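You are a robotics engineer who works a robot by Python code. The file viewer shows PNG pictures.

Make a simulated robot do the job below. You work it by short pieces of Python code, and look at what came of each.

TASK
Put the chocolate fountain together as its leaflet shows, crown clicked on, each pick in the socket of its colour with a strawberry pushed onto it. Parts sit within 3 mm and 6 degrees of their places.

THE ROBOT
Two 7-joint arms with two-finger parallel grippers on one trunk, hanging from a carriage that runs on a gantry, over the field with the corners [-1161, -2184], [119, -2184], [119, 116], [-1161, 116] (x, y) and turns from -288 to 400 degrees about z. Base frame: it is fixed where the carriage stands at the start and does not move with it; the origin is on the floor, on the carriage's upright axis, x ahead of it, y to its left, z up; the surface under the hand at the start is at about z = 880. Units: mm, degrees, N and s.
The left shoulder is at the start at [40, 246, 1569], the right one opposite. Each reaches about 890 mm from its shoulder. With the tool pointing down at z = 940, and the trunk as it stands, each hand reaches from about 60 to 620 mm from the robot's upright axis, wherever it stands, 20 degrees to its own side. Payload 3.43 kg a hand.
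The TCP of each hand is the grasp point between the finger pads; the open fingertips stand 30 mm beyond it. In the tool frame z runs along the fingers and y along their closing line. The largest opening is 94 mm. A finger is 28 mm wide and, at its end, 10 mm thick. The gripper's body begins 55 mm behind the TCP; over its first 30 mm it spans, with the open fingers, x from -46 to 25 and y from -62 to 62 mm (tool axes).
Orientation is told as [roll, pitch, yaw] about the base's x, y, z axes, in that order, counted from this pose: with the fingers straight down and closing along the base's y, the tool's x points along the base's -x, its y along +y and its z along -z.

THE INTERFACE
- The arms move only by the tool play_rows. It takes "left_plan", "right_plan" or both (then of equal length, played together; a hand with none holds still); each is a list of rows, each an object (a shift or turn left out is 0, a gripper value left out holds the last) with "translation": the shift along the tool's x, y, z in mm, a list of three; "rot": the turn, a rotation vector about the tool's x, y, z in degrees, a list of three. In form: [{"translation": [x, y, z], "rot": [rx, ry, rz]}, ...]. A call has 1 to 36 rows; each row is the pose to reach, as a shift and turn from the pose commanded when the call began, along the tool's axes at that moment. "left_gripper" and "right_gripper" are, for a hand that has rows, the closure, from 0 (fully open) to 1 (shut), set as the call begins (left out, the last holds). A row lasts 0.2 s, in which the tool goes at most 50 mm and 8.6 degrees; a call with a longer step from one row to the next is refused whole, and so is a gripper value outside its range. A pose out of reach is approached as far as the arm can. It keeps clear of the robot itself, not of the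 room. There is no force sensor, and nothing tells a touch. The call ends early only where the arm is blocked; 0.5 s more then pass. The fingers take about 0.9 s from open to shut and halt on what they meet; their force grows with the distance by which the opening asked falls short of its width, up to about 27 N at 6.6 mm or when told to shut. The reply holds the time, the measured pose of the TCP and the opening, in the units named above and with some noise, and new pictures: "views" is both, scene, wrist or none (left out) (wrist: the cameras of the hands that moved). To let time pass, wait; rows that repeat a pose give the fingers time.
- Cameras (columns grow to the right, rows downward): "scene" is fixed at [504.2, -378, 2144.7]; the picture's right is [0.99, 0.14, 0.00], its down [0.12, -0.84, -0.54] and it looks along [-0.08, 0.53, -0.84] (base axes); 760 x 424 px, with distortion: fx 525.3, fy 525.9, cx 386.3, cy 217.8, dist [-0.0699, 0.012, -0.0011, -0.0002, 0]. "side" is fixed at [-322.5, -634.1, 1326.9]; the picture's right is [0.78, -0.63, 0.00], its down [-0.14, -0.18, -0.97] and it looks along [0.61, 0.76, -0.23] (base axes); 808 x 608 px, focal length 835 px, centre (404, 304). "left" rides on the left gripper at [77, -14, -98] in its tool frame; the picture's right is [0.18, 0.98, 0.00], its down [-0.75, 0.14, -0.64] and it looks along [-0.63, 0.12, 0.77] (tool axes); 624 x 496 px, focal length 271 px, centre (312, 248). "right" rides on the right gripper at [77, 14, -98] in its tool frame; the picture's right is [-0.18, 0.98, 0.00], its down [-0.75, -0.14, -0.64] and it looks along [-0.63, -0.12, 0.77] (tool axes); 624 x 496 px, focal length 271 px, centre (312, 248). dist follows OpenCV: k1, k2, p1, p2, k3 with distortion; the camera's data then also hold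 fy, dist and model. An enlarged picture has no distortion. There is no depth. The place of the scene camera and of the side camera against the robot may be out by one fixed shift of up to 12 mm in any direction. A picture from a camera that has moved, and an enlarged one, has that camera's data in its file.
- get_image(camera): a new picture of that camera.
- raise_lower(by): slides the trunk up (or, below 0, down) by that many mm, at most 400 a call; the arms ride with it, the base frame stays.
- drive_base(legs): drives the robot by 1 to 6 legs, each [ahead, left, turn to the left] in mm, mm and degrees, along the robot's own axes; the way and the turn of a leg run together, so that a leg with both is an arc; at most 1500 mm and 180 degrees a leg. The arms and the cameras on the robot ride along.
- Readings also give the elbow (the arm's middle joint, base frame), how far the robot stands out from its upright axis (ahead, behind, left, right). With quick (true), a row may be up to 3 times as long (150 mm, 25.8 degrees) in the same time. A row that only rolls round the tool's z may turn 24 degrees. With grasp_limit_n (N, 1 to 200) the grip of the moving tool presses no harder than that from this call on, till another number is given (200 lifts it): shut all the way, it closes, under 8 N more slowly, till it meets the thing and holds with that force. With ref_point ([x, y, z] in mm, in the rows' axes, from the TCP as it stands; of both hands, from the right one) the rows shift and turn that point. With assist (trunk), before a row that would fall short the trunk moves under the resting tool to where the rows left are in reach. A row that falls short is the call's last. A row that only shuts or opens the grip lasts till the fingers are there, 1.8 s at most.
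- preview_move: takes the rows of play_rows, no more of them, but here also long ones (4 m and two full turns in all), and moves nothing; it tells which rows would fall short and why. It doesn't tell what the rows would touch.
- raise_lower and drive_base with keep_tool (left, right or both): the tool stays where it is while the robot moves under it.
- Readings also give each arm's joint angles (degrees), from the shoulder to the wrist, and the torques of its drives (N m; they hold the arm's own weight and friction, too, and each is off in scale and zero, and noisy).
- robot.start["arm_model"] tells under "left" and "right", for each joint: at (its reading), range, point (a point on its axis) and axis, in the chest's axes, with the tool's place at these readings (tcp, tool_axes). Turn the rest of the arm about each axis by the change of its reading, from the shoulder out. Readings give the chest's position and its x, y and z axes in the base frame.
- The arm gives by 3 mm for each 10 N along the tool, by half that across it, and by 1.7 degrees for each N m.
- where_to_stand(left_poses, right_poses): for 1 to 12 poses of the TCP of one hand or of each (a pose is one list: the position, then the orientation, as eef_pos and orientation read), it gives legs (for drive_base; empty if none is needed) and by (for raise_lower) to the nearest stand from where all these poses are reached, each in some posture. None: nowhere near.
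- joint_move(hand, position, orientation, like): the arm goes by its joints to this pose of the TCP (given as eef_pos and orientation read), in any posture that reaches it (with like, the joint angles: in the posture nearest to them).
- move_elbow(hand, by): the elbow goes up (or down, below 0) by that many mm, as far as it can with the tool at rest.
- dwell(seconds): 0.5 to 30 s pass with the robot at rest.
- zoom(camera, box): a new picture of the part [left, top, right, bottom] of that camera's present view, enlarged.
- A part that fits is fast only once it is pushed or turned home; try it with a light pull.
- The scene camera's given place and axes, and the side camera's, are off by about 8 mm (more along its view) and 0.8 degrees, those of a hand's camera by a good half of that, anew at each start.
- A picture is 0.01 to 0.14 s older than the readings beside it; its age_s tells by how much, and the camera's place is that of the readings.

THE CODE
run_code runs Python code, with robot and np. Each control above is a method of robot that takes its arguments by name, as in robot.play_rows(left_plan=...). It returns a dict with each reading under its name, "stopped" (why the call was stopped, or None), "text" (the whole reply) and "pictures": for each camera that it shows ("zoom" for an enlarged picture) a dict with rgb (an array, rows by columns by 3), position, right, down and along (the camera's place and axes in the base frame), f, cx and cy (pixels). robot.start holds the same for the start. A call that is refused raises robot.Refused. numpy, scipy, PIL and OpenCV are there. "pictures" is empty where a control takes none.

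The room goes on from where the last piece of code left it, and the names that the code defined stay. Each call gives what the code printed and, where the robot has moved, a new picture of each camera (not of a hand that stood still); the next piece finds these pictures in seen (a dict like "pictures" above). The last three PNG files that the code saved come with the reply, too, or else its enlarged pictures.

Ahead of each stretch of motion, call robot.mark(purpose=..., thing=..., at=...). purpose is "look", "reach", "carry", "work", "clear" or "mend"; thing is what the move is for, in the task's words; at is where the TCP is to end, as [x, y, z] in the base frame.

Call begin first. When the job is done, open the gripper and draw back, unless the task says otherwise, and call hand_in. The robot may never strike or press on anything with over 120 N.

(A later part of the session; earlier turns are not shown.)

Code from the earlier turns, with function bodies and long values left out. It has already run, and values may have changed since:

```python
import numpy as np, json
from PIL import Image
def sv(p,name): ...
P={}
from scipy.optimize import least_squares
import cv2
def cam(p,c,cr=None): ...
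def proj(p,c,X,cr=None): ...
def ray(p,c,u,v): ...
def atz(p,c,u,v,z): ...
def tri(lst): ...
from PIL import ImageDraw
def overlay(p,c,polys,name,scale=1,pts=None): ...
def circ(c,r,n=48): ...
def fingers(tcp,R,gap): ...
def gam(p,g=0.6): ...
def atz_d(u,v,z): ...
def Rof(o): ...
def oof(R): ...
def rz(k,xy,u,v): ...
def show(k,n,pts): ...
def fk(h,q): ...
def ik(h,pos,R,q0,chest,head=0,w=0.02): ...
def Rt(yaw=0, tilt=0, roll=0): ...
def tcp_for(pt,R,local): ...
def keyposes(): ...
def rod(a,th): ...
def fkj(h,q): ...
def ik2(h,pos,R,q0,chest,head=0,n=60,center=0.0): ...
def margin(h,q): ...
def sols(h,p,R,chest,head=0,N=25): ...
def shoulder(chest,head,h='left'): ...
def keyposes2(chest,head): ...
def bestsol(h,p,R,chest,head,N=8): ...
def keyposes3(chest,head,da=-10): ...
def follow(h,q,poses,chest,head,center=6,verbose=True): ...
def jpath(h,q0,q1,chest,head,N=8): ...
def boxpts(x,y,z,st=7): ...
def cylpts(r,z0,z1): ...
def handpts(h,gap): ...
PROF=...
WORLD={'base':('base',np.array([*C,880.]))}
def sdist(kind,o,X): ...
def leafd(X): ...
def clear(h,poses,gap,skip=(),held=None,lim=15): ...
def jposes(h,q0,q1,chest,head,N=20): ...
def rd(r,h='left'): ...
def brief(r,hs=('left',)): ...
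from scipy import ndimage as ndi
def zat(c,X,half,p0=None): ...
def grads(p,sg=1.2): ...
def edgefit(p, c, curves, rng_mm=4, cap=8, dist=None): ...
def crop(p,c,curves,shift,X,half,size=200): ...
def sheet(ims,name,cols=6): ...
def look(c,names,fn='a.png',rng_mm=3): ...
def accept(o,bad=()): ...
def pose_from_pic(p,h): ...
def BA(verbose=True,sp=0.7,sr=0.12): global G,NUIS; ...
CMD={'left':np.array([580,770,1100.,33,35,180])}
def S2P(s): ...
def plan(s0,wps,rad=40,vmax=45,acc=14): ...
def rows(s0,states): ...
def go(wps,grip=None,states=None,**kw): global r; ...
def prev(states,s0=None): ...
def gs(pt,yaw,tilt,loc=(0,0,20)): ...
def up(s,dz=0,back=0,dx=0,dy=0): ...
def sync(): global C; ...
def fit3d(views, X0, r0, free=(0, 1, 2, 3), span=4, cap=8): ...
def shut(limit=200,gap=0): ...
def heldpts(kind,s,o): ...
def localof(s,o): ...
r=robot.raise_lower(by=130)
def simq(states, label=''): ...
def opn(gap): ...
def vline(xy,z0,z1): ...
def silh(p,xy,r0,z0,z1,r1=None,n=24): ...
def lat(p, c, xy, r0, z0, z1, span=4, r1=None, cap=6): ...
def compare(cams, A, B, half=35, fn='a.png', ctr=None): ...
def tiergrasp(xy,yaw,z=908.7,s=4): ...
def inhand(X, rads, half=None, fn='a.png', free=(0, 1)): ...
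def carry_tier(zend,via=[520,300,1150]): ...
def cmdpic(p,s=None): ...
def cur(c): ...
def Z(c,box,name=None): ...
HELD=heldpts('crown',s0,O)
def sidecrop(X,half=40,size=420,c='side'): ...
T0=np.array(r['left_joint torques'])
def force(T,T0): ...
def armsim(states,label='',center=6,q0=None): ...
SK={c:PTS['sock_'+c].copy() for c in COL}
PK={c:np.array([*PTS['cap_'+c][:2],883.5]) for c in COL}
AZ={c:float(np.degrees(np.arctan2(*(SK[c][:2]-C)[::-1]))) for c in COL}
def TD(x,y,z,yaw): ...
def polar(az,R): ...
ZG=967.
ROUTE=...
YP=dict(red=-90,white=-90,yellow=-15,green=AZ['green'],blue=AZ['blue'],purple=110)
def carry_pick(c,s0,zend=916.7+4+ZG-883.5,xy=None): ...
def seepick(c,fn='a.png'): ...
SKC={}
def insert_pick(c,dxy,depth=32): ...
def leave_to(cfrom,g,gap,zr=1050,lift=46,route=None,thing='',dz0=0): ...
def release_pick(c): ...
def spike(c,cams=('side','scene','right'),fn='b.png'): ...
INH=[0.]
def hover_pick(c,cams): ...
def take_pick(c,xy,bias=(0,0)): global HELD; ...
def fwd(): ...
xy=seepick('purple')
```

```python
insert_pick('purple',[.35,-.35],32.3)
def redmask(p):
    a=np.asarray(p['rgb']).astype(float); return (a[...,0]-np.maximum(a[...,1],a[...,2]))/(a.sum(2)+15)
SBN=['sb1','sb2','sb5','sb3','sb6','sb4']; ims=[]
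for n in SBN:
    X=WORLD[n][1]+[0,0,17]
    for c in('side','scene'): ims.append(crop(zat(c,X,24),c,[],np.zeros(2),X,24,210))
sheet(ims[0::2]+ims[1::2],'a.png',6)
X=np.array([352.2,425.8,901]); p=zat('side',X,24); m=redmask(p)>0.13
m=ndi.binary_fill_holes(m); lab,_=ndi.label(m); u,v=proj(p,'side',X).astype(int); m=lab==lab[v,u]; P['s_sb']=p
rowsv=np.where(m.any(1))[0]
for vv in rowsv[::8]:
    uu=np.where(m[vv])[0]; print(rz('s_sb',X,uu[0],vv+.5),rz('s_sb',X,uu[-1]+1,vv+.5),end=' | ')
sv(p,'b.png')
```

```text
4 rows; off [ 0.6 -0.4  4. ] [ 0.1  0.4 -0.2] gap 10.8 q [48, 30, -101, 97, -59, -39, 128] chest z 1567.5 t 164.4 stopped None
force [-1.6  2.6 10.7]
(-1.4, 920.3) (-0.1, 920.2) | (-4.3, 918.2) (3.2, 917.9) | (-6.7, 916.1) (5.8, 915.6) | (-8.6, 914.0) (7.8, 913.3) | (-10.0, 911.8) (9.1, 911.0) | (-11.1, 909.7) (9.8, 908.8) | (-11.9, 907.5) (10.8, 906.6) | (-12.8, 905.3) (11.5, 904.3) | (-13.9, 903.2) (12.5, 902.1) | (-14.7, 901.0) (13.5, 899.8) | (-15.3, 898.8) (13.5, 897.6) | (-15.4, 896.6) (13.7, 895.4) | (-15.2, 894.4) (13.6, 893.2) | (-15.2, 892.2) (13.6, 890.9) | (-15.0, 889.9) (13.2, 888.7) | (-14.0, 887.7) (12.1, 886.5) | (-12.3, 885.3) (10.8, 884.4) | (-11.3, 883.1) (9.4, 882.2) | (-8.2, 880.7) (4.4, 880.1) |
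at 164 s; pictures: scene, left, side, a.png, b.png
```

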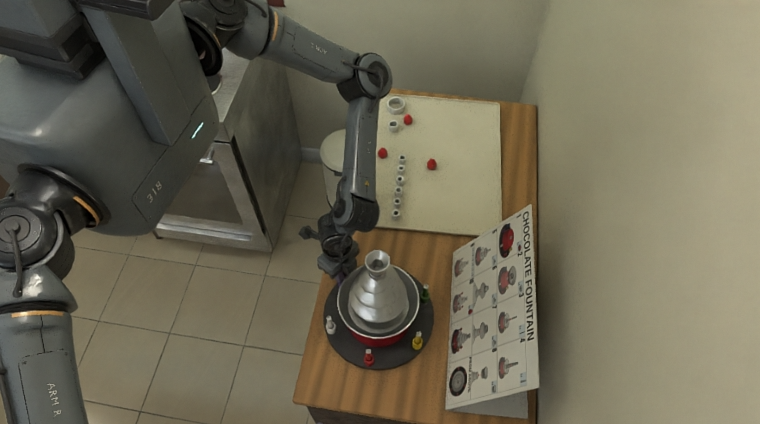

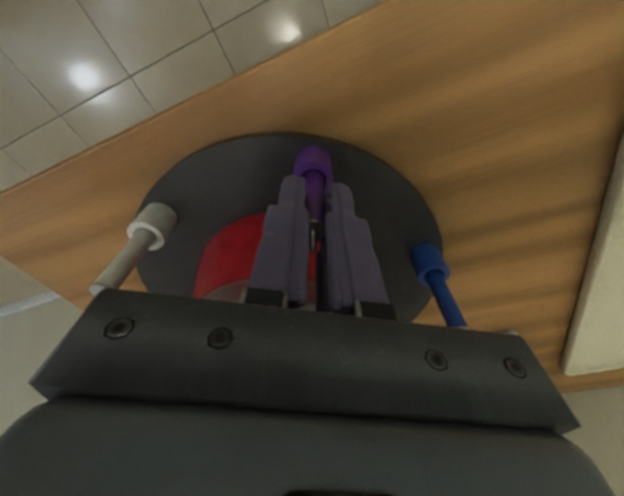

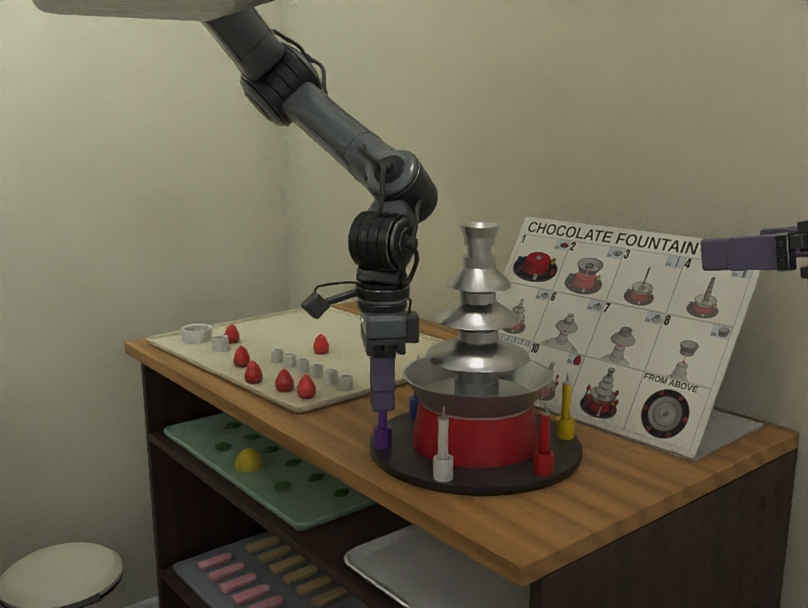

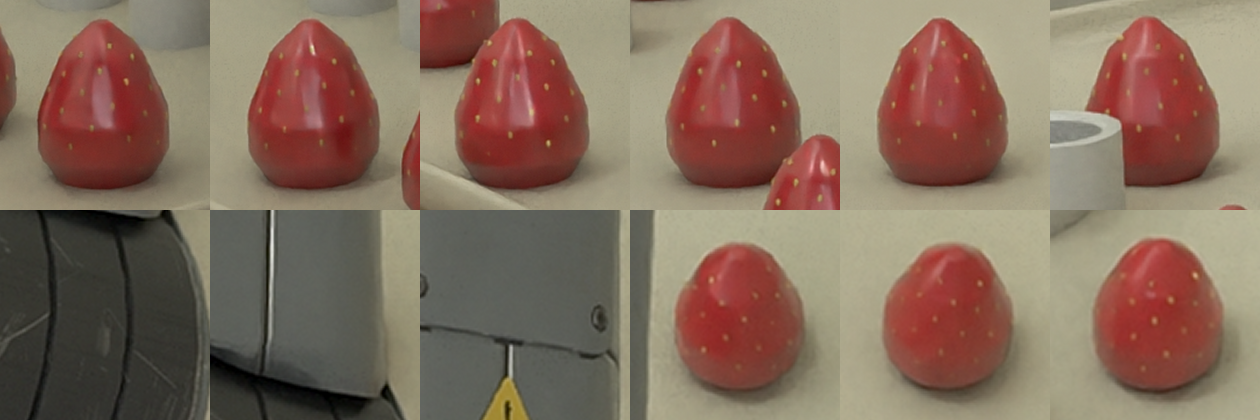

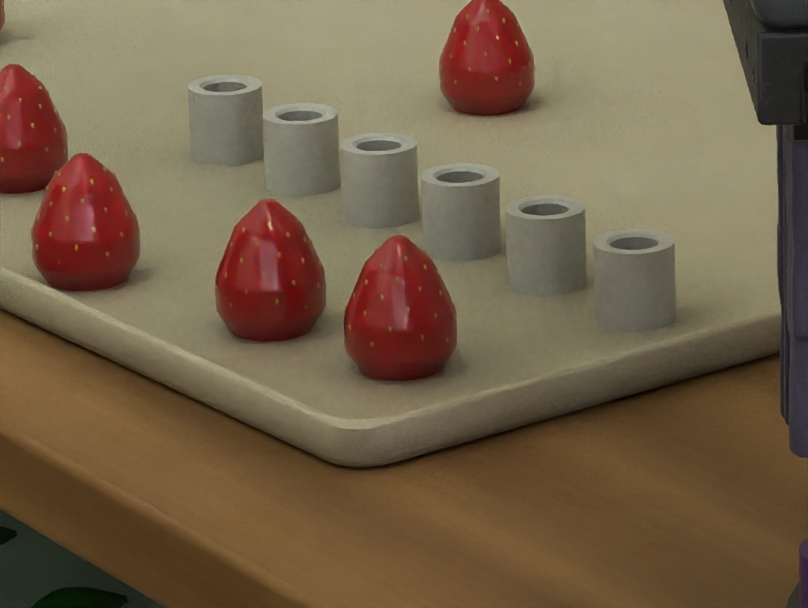

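```python
PROF['sb']=[(10.6,0),(14.3,6.5),(14.8,14.3),(10.4,25.5),(7.3,30.5),(1.2,36.3)]
SBM=np.concatenate([circ([0,0,z],r_,40) for r_,z in PROF['sb']])
def sbmask(p,c,X,thr=0.13,pad=2.5):
    m=ndi.binary_fill_holes(ndi.gaussian_filter(redmask(p),0.8)>thr)
    q=proj(p,c,np.array(X)+SBM); sc=p['f']/np.linalg.norm(np.array(X)-p['position'])
    h=np.zeros(m.shape,np.uint8); cv2.fillConvexPoly(h,cv2.convexHull(q.astype(np.float32)).astype(np.int32),1)
    m&=ndi.distance_transform_edt(h==0)<pad*sc
    lab,n=ndi.label(m)
    if n==0: return None,sc
    m=lab==(np.argmax(np.bincount(lab.ravel())[1:])+1); vv,uu=np.nonzero(m); return np.stack([uu+.5,vv+.5],1),sc
def sbfit(views,X0,free=(0,1),ims=None):
    D=[]
    for p,c,*ang in views:
        pts,sc=sbmask(p,c,X0); a=np.radians(ang[0] if ang else np.arange(0,360,15)); d=np.stack([np.cos(a),np.sin(a)],1)
        D.append((p,c,d,(pts@d.T).max(0),sc))
    def f(x):
        X=np.array(X0,float); X[list(free)]=x[:len(free)]
        return np.concatenate([((proj(p,c,X+SBM)@d.T).max(0)-h)/sc+x[len(free)+i] for i,(p,c,d,h,sc) in enumerate(D)]+[x[len(free):]*1.0])
    s=least_squares(f,np.r_[np.array(X0)[list(free)],np.zeros(len(D))],loss='soft_l1',f_scale=.4)
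    X=np.array(X0,float); X[list(free)]=s.x[:len(free)]
    if ims is not None:
        for p,c,*_ in views:
            im=crop(p,c,[],np.zeros(2),X+[0,0,15],28,300); sc=p['f']/np.linalg.norm(X+[0,0,15]-p['position']); u=proj(p,c,X+[0,0,15])
            hq=cv2.convexHull(((proj(p,c,X+SBM)-u)*300/(56*sc)+150).astype(np.float32))[:,0]; ImageDraw.Draw(im).polygon([tuple(a) for a in hq],outline=(0,255,0)); ims.append(im)
    return X,s.x[len(free):].round(2),round(float(np.sqrt(np.mean(s.fun**2))),2)
SB={}; ims=[]
for n in SBN:
    X0=WORLD[n][1].copy(); X0[2]=883.5
    V=[(zat('side',X0+[0,0,17],24),'side'),(P['c_t1' if n=='sb4' else 'c_t2'],'scene')]
    for it in range(2): X0,dr,e=sbfit(V,X0,(0,1,2),ims if it else None)
    SB[n]=X0; WORLD[n][1][:]=X0; print(n,X0.round(1),dr,e)
sheet([i.resize((210,210)) for i in ims[0::2]+ims[1::2]],'a.png',6)
print({c:(SKC[c]-SK[c][:2]).round(1) for c in SKC})
```

```text
sb1 [351.6 426.3 883.5] [0.07 0.22] 0.38
sb2 [341.4 475.  883.5] [0.05 0.11] 0.39
sb5 [322.8 543.2 883.8] [0.23 0.08] 0.59
sb3 [350.8 634.8 883.4] [ 0.34 -0.15] 0.89
sb6 [503.2 615.2 883.7] [-0.06 -0.02] 0.44
sb4 [408.8 782.6 884.1] [-0.21 -0.07] 0.65
{'red': array([-1.4,  1.5]), 'white': array([-1.4,  1.8]), 'yellow': array([-2.5,  1.8]), 'green': array([-1.3,  0.8]), 'blue': array([-0.6, -0.6]), 'purple': array([-0.9,  0.5])}
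at 164 s; pictures: a.png
```

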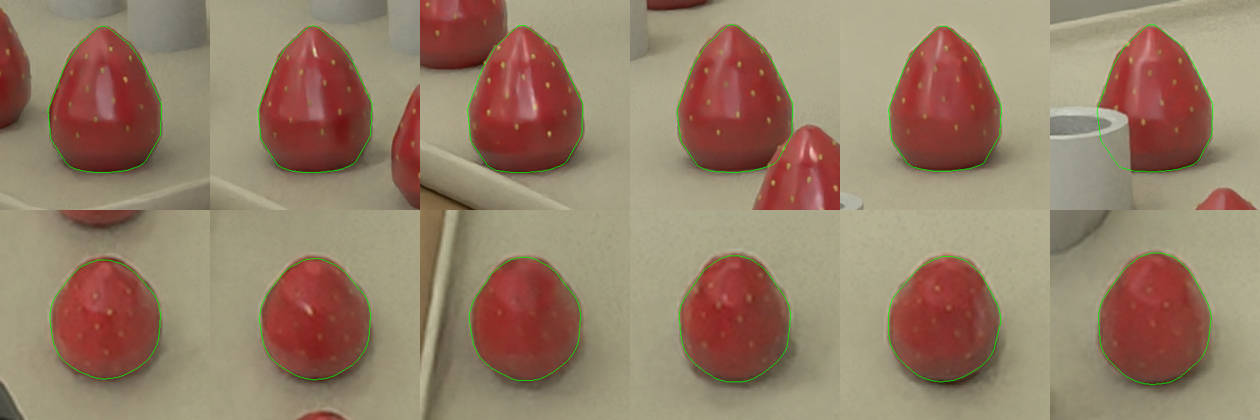

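```python
rim=[atz(P['c_t2'],'scene',u,v,889)[:2].round(1) for u,v in [(42,330),(65,190),(92,10),(200,390),(400,405)]]; print(rim)
ZS=917.5; ZCS=1062.
ASG=dict(purple=('sb1',110),blue=('sb2',88),green=('sb6',28),yellow=('sb5',2),red=('sb3',-65),white=('sb4',-25))
for c,(n,yw) in ASG.items(): print(c,n,clear('left',[S2P(TD(*SB[n][:2],ZS,yw))],42,skip=[n],lim=14))
WORLD['p_purple'][1][:]=[*SKC['purple'],890.5]
robot.mark(purpose='clear',thing='purple pick',at=up(CMD['left'],50)[:3].tolist())
s1=up(CMD['left'],2.5); go(None,grip=42,states=[s1,s1])
def leave_to(g,gap,route,thing,zr=1050,lift=46):
    s0=CMD['left'].copy()
    wp=[(TD(x,y,zr,yw),45,70) for x,y,yw in route]
    st=plan(s0,[(up(s0,lift),22,0),(TD(*s0[:2],max(zr,s0[2]+lift+18),s0[3]),35,18)]+wp+[(TD(*g[:2],g[2]+85,g[3]),45,35),(up(g,15),28,0),(g,14)])
    cl=clear('left',[S2P(s) for s in st],gap,lim=16); print(len(st),cl); armsim(st)
    t=robot.preview_move(left_plan=rows(s0,st))['text']; print(t)
    assert t.startswith('every') and min([v[0] for k,v in cl.items() if k[1]!='tray']+[99])>3.5
    robot.mark(purpose='reach',thing=thing,at=g[:3].tolist())
    go(None,states=st)
def seesb(X0,side=True,fn='a.png',ang=None):
    ims=[]; X=np.array(X0,float); p=zat('left',X+[0,0,15],26)
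    V=[(p,'left') if ang is None else (p,'left',ang)]
    for it in range(2): X,dr,e=sbfit(V,X,(0,1),ims if it else None)
    f=fwd(); d=X[:2]-CMD['left'][:2]; print('berry ahead',round(d@f,2),'left',round(d@[-f[1],f[0]],2),dr,e)
    if side: ims.append(sidecrop(X+[0,0,15],28,300))
    sheet(ims,fn); return X
n,yw=ASG['purple']
leave_to(TD(*SB[n][:2],ZS,yw),42,[(*polar(128,190),138)],'strawberry')
X=seesb(SB[n]); v=spike('purple')
```

```text
[array([306.2, 410.9]), array([300.4, 529.5]), array([290.2, 697.4]), array([419.1, 380.4]), array([552.1, 389.5])]
purple sb1 {('fing', 'tray'): (3.5, 0)}
blue sb2 {('fing', 'tray'): (3.5, 0)}
green sb6 {('fing', 'tray'): (3.5, 0)}
yellow sb5 {('fing', 'tray'): (3.5, 0)}
red sb3 {('fing', 'tray'): (3.5, 0)}
white sb4 {('fing', 'tray'): (3.5, 0), ('fing', 'aholder'): (3.8, 0)}
2 rows; off [ 0.4 -0.5  1.4] [ 0.2 -0.1 -0. ] gap 42.1 q [48, 30, -101, 97, -59, -39, 128] chest z 1567.2 t 165.5 stopped None
13 {('fing', 'bowl'): (15.4, 1), ('fing', 'p_purple'): (15.1, 0), ('fing', 'sb1'): (6.2, 12), ('fing', 'tray'): (3.5, 12)}
 end q [ 30.  58. -86.  89. -38. -27.  47.] elbow [ 243.  600. 1390.] margin 11 err 0.0 arm clearance (35, 'crown', 0)
every row is in reach
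13 rows; off [-0.7 -0.1 -0.5] [0.2 0.2 0.2] gap 42.1 q [46, 56, -110, 90, -32, -22, 56] chest z 1567.7 t 168.6 stopped None
berry ahead 0.82 left -0.12 [0.22] 0.32
purple cap [316.4 183.9 967.6   6. ] 14.4 minus socket [-0.1  0.1]
at 169 s; pictures: scene, left, side, a.png, b.png
```

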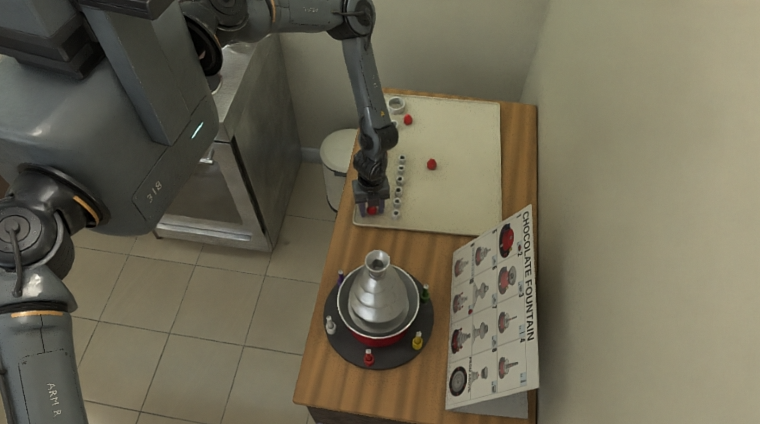

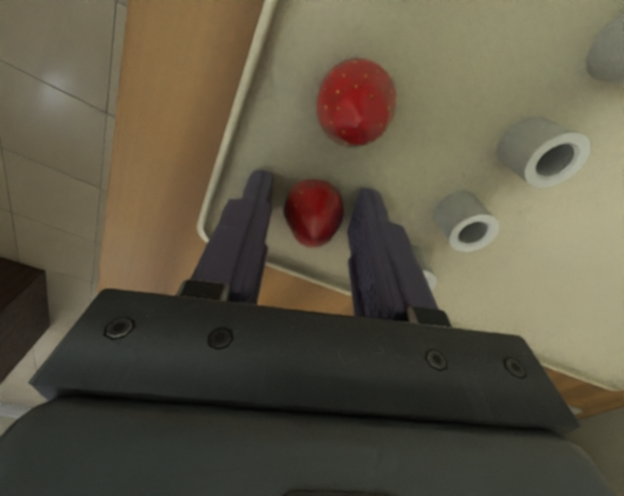

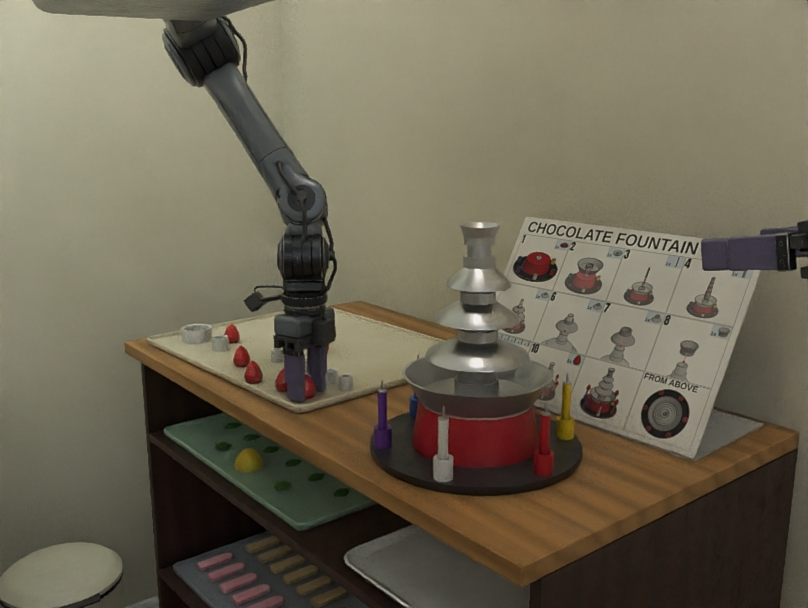

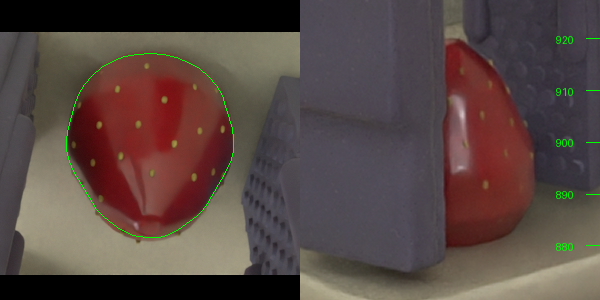

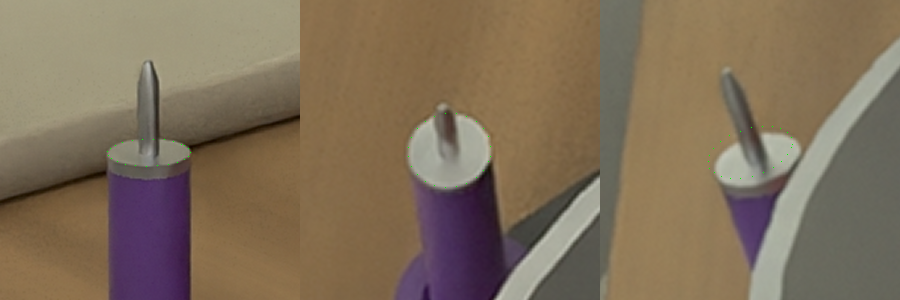

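```python
BIAS=dict(red=(-1.3,1.5),white=(-1.0,1.9),yellow=(-2.2,1.8),green=(-1.7,.7),blue=(-.7,-.4),purple=(-.5,.1))
def take_sb(c,X,route,lim=15):
    global HELD
    n=ASG[c][0]; shut(lim); assert 25<r['left_finger_gap']<31
    X=seesb(X,side=False,fn='c.png'); s0=CMD['left'].copy(); INH[0]=float((X[:2]-s0[:2])@fwd()); HELD=heldpts('sb',s0,X)
    f2=np.array([np.cos(np.radians(AZ[c])),np.sin(np.radians(AZ[c]))]); xy=SK[c][:2]+BIAS[c]-INH[0]*f2
    st=plan(s0,[(up(s0,18),16,0),(TD(*s0[:2],ZCS-20,s0[3]),40,60)]+[(TD(x,y,ZCS,yw),45,70) for x,y,yw in route]+[(TD(*xy,ZCS-4,AZ[c]),45,20),(TD(*xy,1021,AZ[c]),20)])
    cl=clear('left',[S2P(s) for s in st[1:]],30,skip=[n,'p_'+c],held=HELD,lim=25); print(len(st),cl); armsim(st)
    t=robot.preview_move(left_plan=rows(s0,st))['text']; print(t)
    assert t.startswith('every') and min([v[0] for v in cl.values()]+[99])>6
    robot.mark(purpose='carry',thing='strawberry',at=[*xy,1002])
    go(None,states=st)
def hover_sb(c,cams):
    s=CMD['left']; f=fwd(); ims=[]; B=np.array([*(s[:2]+INH[0]*f),s[2]-34])
    p=zat('left',B+[0,0,3],32)
    Bf,dr,e=sbfit([(p,'left',[200,215,230,310,325,340,75,90,105])],B,(0,1))
    K=np.array([*(SK[c][:2]+BIAS[c]),967.6]); o,nn,s1,r1=lat(p,'left',K,5.9,935,962,3); K[:2]+=o*nn
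    d=p['position'][:2]-K[:2]; a0=np.arctan2(d[1],d[0]); t=np.linspace(a0-1.1,a0+1.1,40); best=[]
    gx,gy=grads(p); dn=d/np.linalg.norm(d)
    for k in np.arange(-2.5,2.51,.1):
        tot=0
        for z,w in((965.6,1),):
            q=proj(p,'left',np.stack([K[0]+k*dn[0]+5.95*np.cos(t),K[1]+k*dn[1]+5.95*np.sin(t),z+0*t],1)); co=[q[:,1]-.5,q[:,0]-.5]
            g_=np.stack([ndi.map_coordinates(gy[...,j],co,order=1) for j in range(3)],1); tot+=np.linalg.norm(g_ if c=='white' else g_-g_.mean(1,keepdims=True),axis=1).mean()
        best.append((tot,k))
    K[:2]+=max(best)[1]*dn
    print(c,'berry-expected',(Bf-B)[:2].round(2),e,'| pick-expected',(K[:2]-SK[c][:2]-BIAS[c]).round(2),'| offset by hand camera',(Bf-K)[:2].round(2))
    hq=cv2.convexHull(proj(p,'left',Bf+SBM).astype(np.float32))[:,0]
    overlay(p,'left',[circ(K,5.95),circ(K-[0,0,2],5.95)]+silh(p,K,5.9,935,962),'b.png'); im=Image.open('b.png'); ImageDraw.Draw(im).polygon([tuple(a) for a in hq],outline=(0,255,255)); im.save('b.png')
    for k in cams: ims.append(crop(zat(k,[*SK[c][:2],990],30),k,[vline(SK[c],950,1030)],np.zeros(2),[*SK[c][:2],990],30,420))
    if ims: sheet(ims,'a.png')
    return (Bf-K)[:2]
take_sb('purple',X,[(*polar(128,190),138)]); xl=hover_sb('purple',['side','right','scene'])
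```

```text
1 rows; off [-0.6  0.1 -0.7] [0.2 0.2 0.2] gap 27.6 q [46, 56, -110, 89, -32, -22, 56] chest z 1567.7 t 169.8 stopped None
berry ahead 0.64 left 0.08 [0.29] 0.58
12 {('fing', 'bowl'): (13.5, 10), ('held', 'bowl'): (13.8, 10)}
 end q [ 50.  32. -96. 105. -69. -40. 135.] elbow [ 345.  462. 1368.] margin 9 err 0.0 arm clearance (45, 'crown', 11)
every row is in reach
12 rows; off [ 0.2 -0.9  0.6] [ 0.  0. -0.] gap 27.6 q [52, 32, -100, 105, -67, -38, 137] chest z 1567.2 t 172.7 stopped None
purple berry-expected [-0.83 -0.37] 0.52 | pick-expected [-0.16 -0.15] | offset by hand camera [-0.67 -0.22]
at 173 s; pictures: scene, left, side, c.png, b.png, a.png
```

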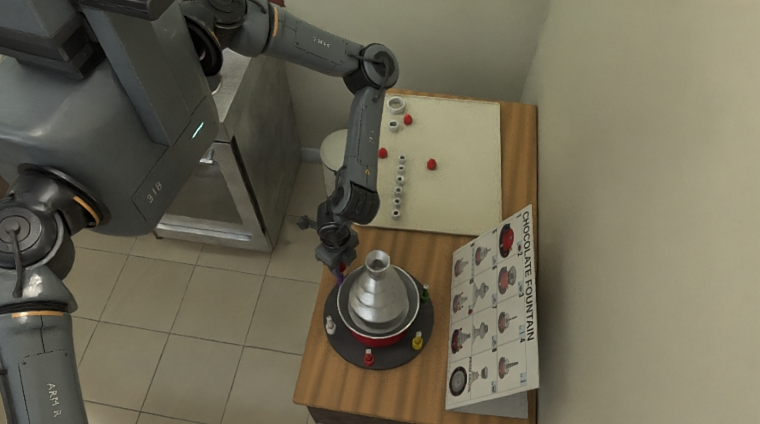

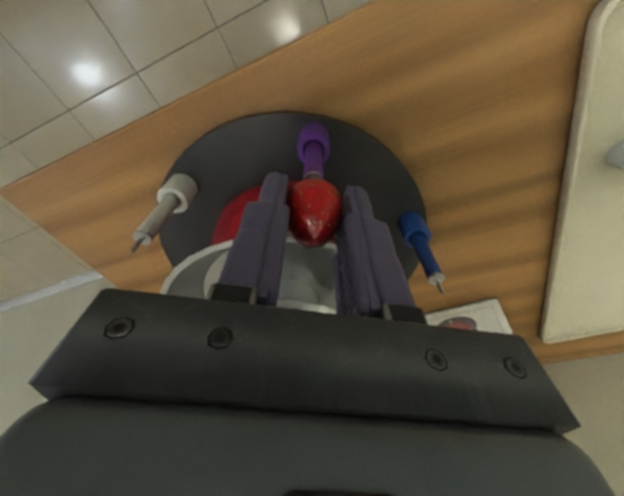

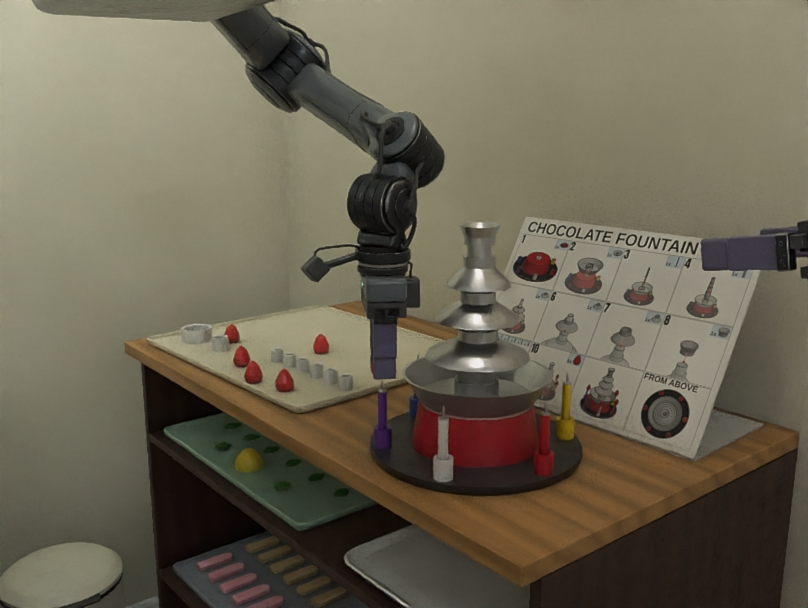

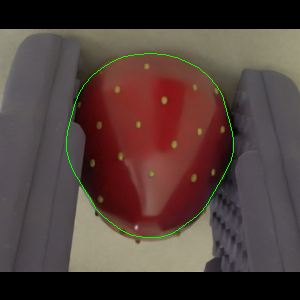

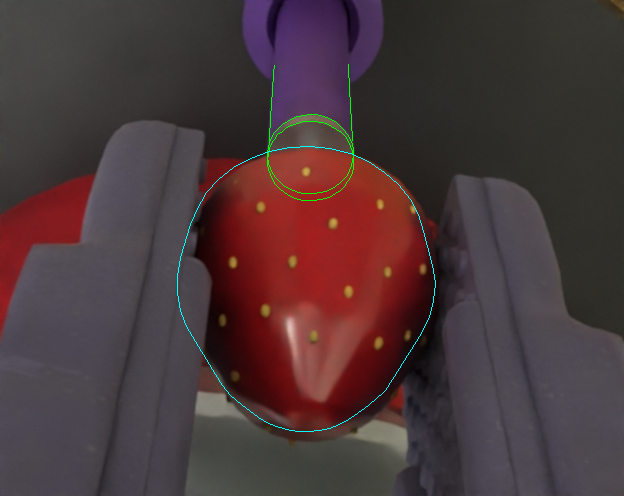

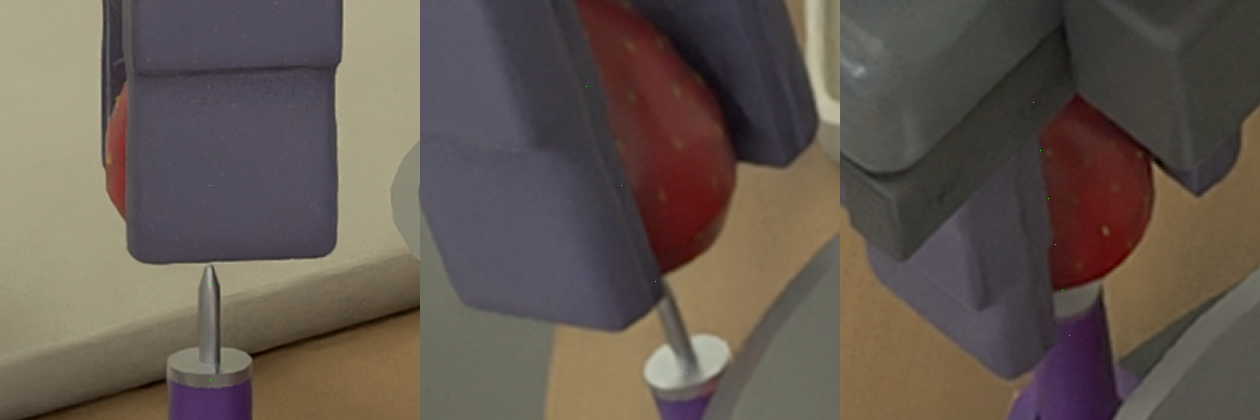

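```python
def push_sb(c,dxy,depth=23.5):
    global T0
    s0=CMD['left'].copy(); d=dict(dx=dxy[0],dy=dxy[1]); T0=np.array(r['left_joint torques'])
    robot.mark(purpose='work',thing='strawberry',at=up(s0,-19.4,**d)[:3].tolist())
    go([(up(s0,-3,**d),4,1.5),(up(s0,-depth,**d),5)]); print('force',force(r['left_joint torques'],T0))
def views_sb(c,cams,size=400):
    X=[*SK[c][:2],975]
    return [sidecrop(X,30,size,k) if k in('side',) else crop(zat(k,X,30),k,[],np.zeros(2),X,30,size) for k in cams]
push_sb('purple',[-.1,-.1])
ims=views_sb('purple',['side','right','left']); sheet(ims,'a.png')
```

```text
5 rows; off [ 2.1 -0.4  2.9] [-0.1 -0.1 -0. ] gap 27.6 q [51, 31, -100, 101, -64, -38, 133] chest z 1567.5 t 174.0 stopped None
force [ 0.7  1.3 11.7]
at 174 s; pictures: scene, left, side, a.png
```

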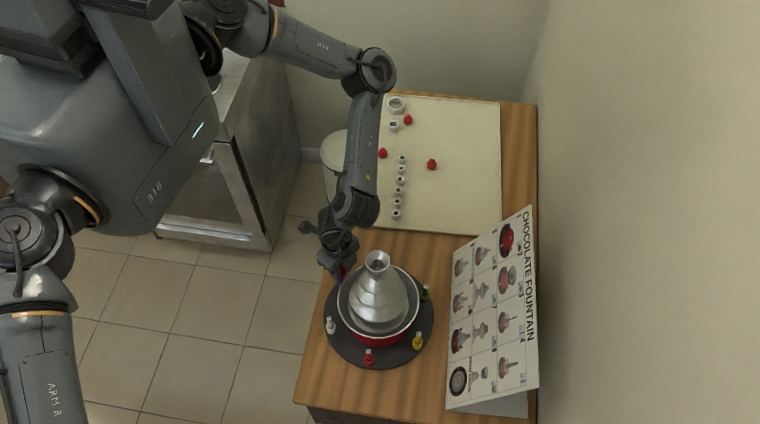

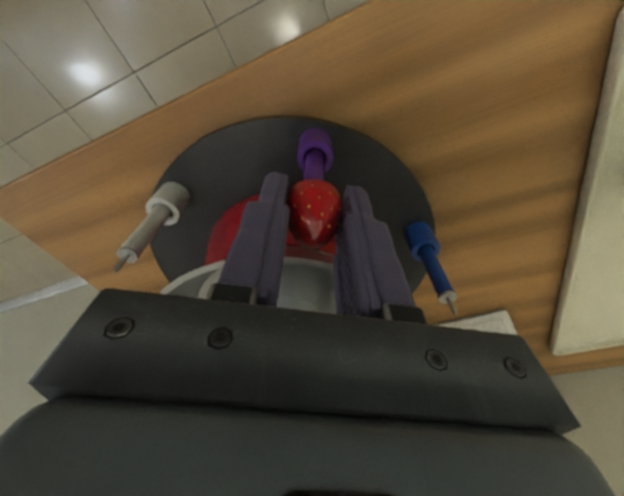

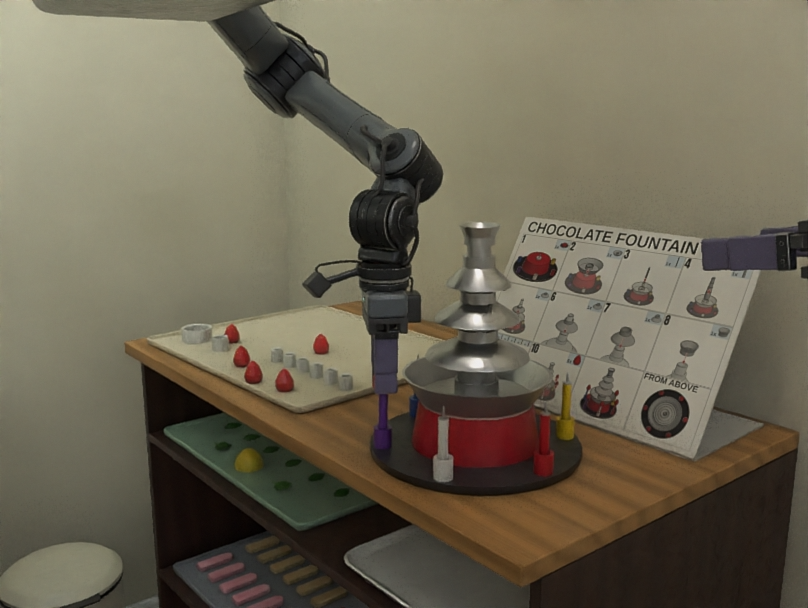

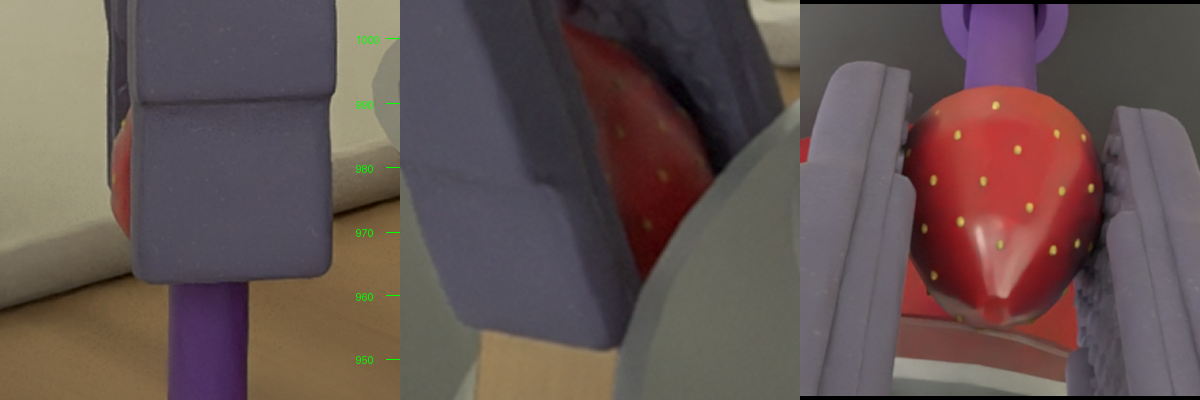

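```python
def inhand_pic():
    s=CMD['left']; return zat('left',np.array([*(s[:2]+INH[0]*fwd()),s[2]-31]),32)
pa=inhand_pic(); sp=CMD['left'].copy()
go([(up(sp,6.5),4)]); print('force',force(r['left_joint torques'],T0))
pb=inhand_pic()
sheet([Image.open('b.png'),Image.fromarray(pa['rgb']),Image.fromarray(pb['rgb'])],'c.png',3)
ims=views_sb('purple',['side','right','scene']); sheet(ims,'a.png')
```

```text
2 rows; off [-0.1  0.6  0.2] [-0.2 -0.1  0.1] gap 26.9 q [51, 31, -100, 102, -64, -39, 133] chest z 1567.2 t 174.8 stopped None
force [0.5 0.5 0.8]
at 175 s; pictures: scene, left, side, c.png, a.png
```

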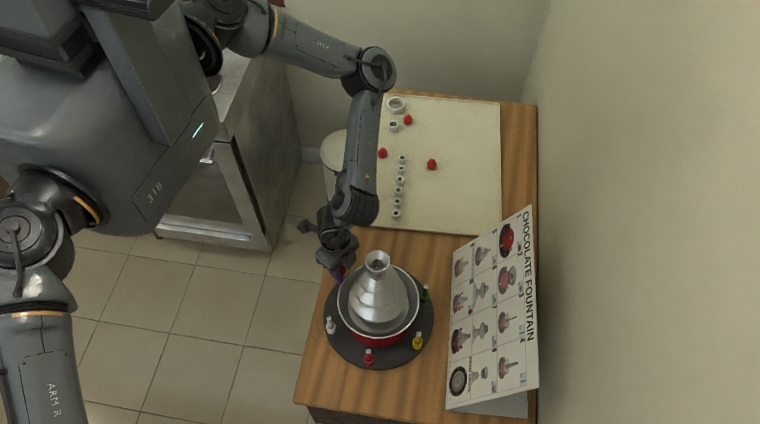

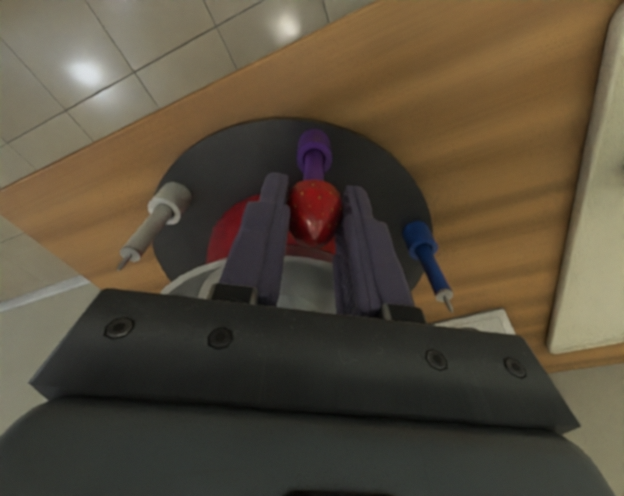

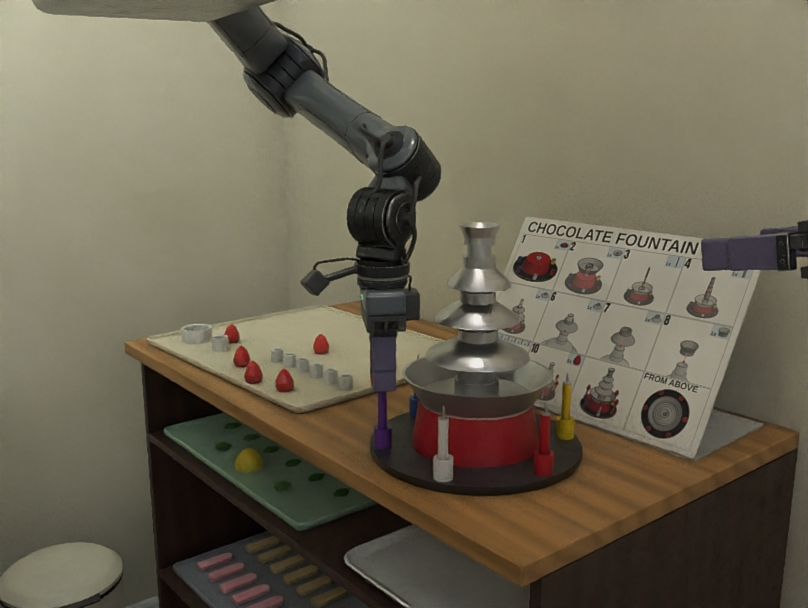

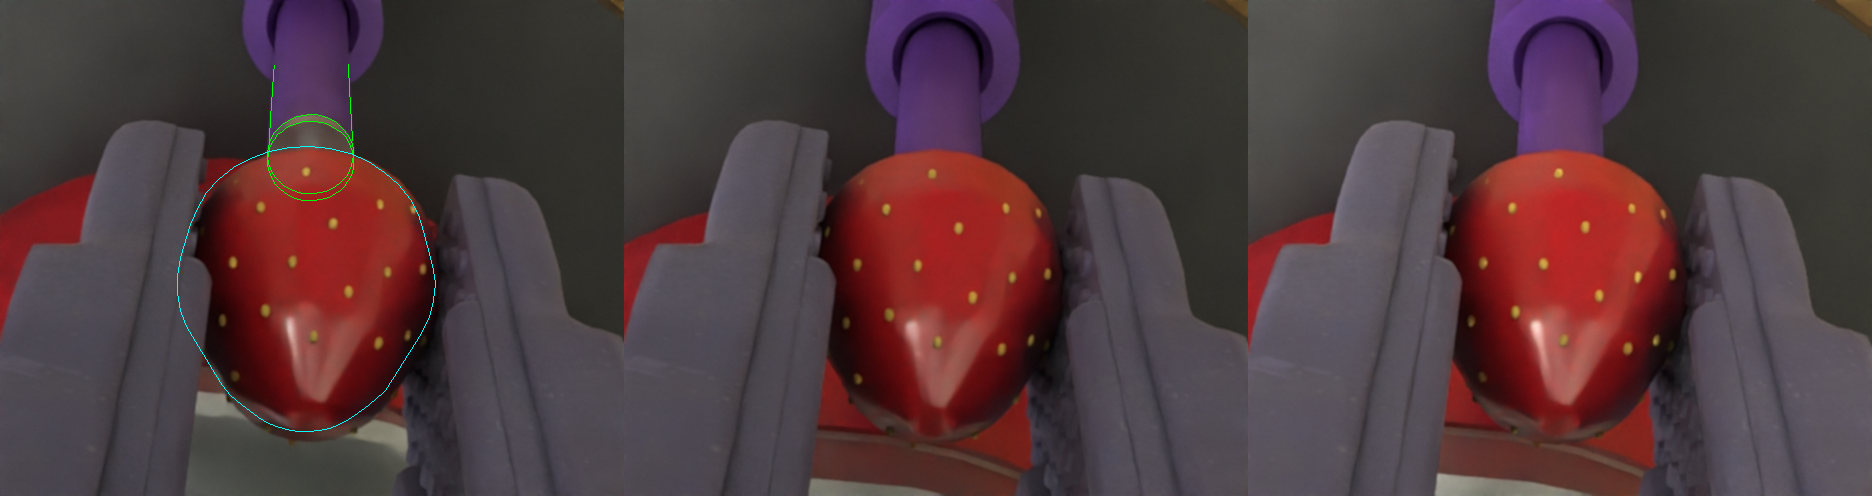

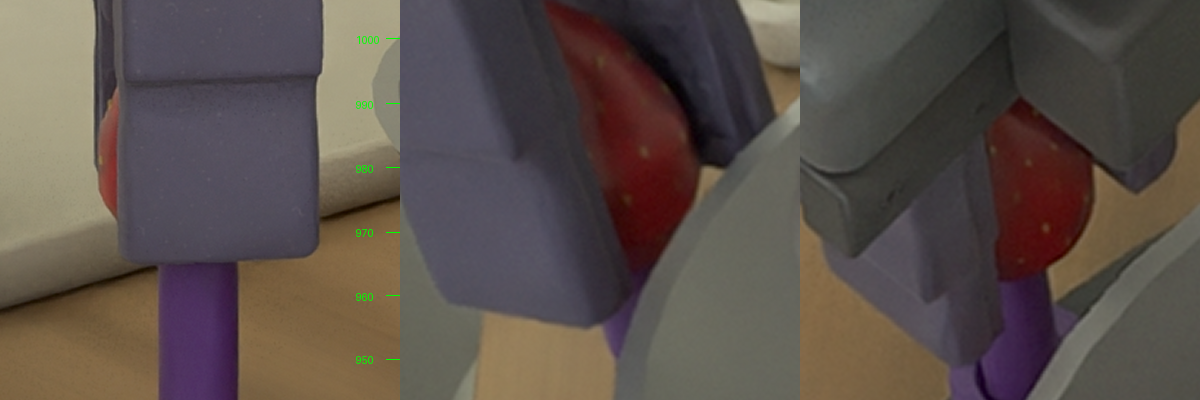

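```python
def release_sb(c,down=3.6):
    n=ASG[c][0]
    go([(up(CMD['left'],-down),4)])
    WORLD[n][1][:]=[*CMD['left'][:2],967.6]
    robot.mark(purpose='clear',thing='strawberry',at=up(CMD['left'],55)[:3].tolist())
    opn(42)
def check_sb(c,cams=('side','right','scene'),fn='b.png'):
    X=np.array([*SK[c][:2],967.6]); ims=[]
    sheet([sidecrop(X+[0,0,10],32,400,k) for k in cams],fn)
release_sb('purple')
n,yw=ASG['blue']
leave_to(TD(*SB[n][:2],ZS,yw),42,[(*polar(128,200),130)],'strawberry',zr=1060,lift=40)
X=seesb(SB[n]); check_sb('purple')
```

```text
1 rows; off [-0.5  0.2  0.5] [-0.1 -0.   0.1] gap 26.9 q [50, 31, -100, 102, -64, -39, 133] chest z 1567.2 t 175.3 stopped None
1 rows; off [-0.5  0.2  0.5] [-0.1 -0.   0.1] gap 41.9 q [50, 31, -100, 102, -64, -39, 133] chest z 1567.2 t 176.0 stopped None
14 {('fing', 'bowl'): (14.2, 0), ('fing', 'sb1'): (7.5, 0), ('fing', 'sb2'): (6.2, 13), ('fing', 'tray'): (3.5, 13)}
 end q [ 28.  63. -86.  88. -35. -22.  20.] elbow [ 226.  619. 1407.] margin 10 err 0.0 arm clearance (43, 'crown', 0)
every row is in reach
14 rows; off [1.6 0.2 0.4] [0.1 0.1 0.1] gap 41.9 q [46, 61, -112, 89, -28, -18, 29] chest z 1569.8 t 179.2 stopped None
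berry ahead 0.95 left 0.85 [-0.08] 0.31
at 179 s; pictures: scene, left, side, a.png, b.png
```

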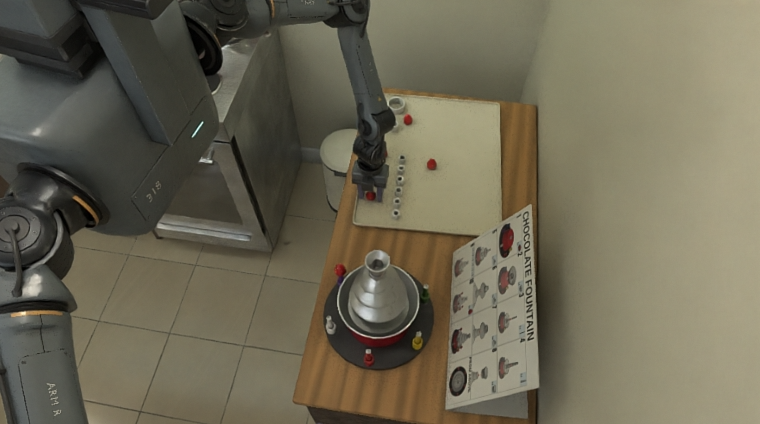

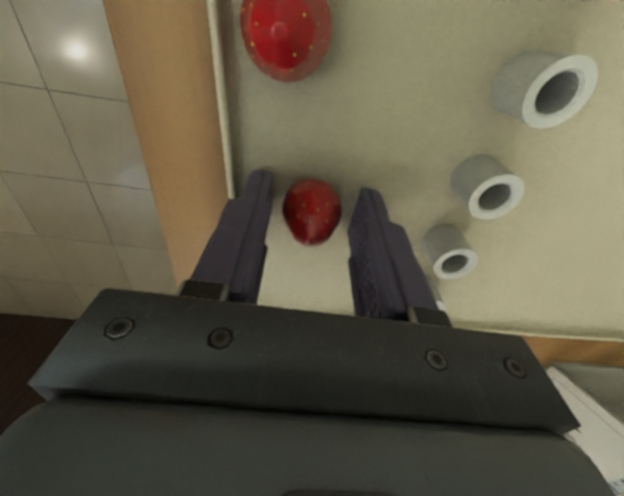

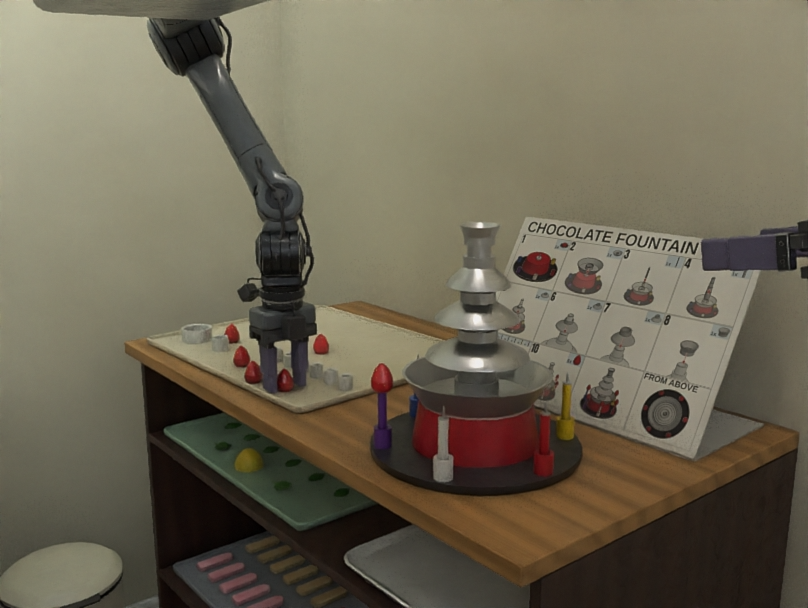

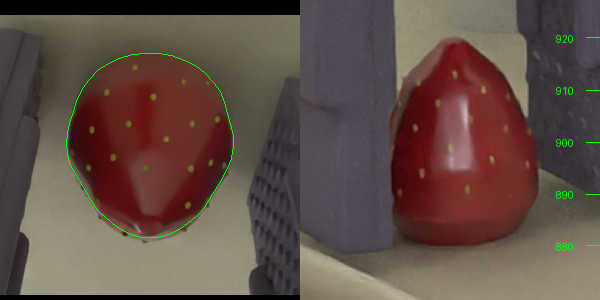

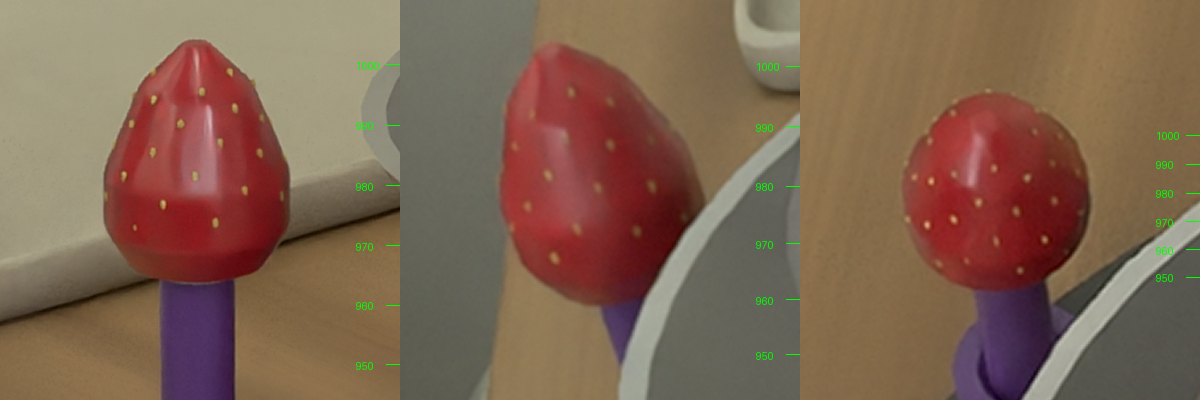

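```python
def hover_sb(c,cams):
    s=CMD['left']; f=fwd(); ims=[]; B=np.array([*(s[:2]+INH[0]*f+INH[1]*np.array([-f[1],f[0]])),s[2]-34])
    p=inhand_pic()
    K=np.array([*(SK[c][:2]+BIAS[c]),967.6]); o,nn,s1,r1=lat(p,'left',K,5.9,935,962,3); K[:2]+=o*nn
    d=p['position'][:2]-K[:2]; a0=np.arctan2(d[1],d[0]); t=np.linspace(a0-1.1,a0+1.1,40); best=[]
    gx,gy=grads(p); dn=d/np.linalg.norm(d)
    for k in np.arange(-2.0,2.01,.1):
        q=proj(p,'left',np.stack([K[0]+k*dn[0]+5.95*np.cos(t),K[1]+k*dn[1]+5.95*np.sin(t),965.6+0*t],1)); co=[q[:,1]-.5,q[:,0]-.5]
        g_=np.stack([ndi.map_coordinates(gy[...,j],co,order=1) for j in range(3)],1)
        best.append((np.linalg.norm(g_ if c=='white' else g_-g_.mean(1,keepdims=True),axis=1).mean(),k))
    K[:2]+=max(best)[1]*dn
    print(c,'pick-expected',(K[:2]-SK[c][:2]-BIAS[c]).round(2),'| offset by hand camera',(B-K)[:2].round(2))
    hq=cv2.convexHull(proj(p,'left',B+SBM).astype(np.float32))[:,0]
    overlay(p,'left',[circ(K,5.95),circ(K-[0,0,2],5.95)]+silh(p,K,5.9,935,962),'b.png'); im=Image.open('b.png'); ImageDraw.Draw(im).polygon([tuple(a) for a in hq],outline=(0,255,255)); im.save('b.png')
    for k in cams: ims.append(crop(zat(k,[*SK[c][:2],990],30),k,[vline(SK[c],950,1030)],np.zeros(2),[*SK[c][:2],990],30,420))
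    if ims: sheet(ims,'a.png')
    return (B-K)[:2]
INH=[0.,0.1]
take_sb('blue',X,[(*polar(97,195),88)]); xl=hover_sb('blue',['side','scene'])
```

```text
1 rows; off [1.7 0.4 0.3] [ 0.1 -0.   0.1] gap 28.7 q [46, 61, -112, 89, -28, -18, 29] chest z 1569.8 t 180.4 stopped None
berry ahead 0.64 left 0.11 [-0.06] 0.33
12 {('fing', 'bowl'): (12.5, 10), ('held', 'bowl'): (12.8, 10)}
 end q [ 55.  39. -94.  93. -64. -28.  57.] elbow [ 352.  495. 1404.] margin 15 err 0.0 arm clearance (47, 'crown', 11)
every row is in reach
12 rows; off [1.8 0.  0.1] [ 0.1 -0.  -0.3] gap 28.6 q [62, 37, -104, 94, -60, -24, 61] chest z 1568.2 t 183.2 stopped None
blue pick-expected [-0.29  0.56] | offset by hand camera [ 0.19 -0.56]
at 183 s; pictures: scene, left, side, c.png, b.png, a.png
```

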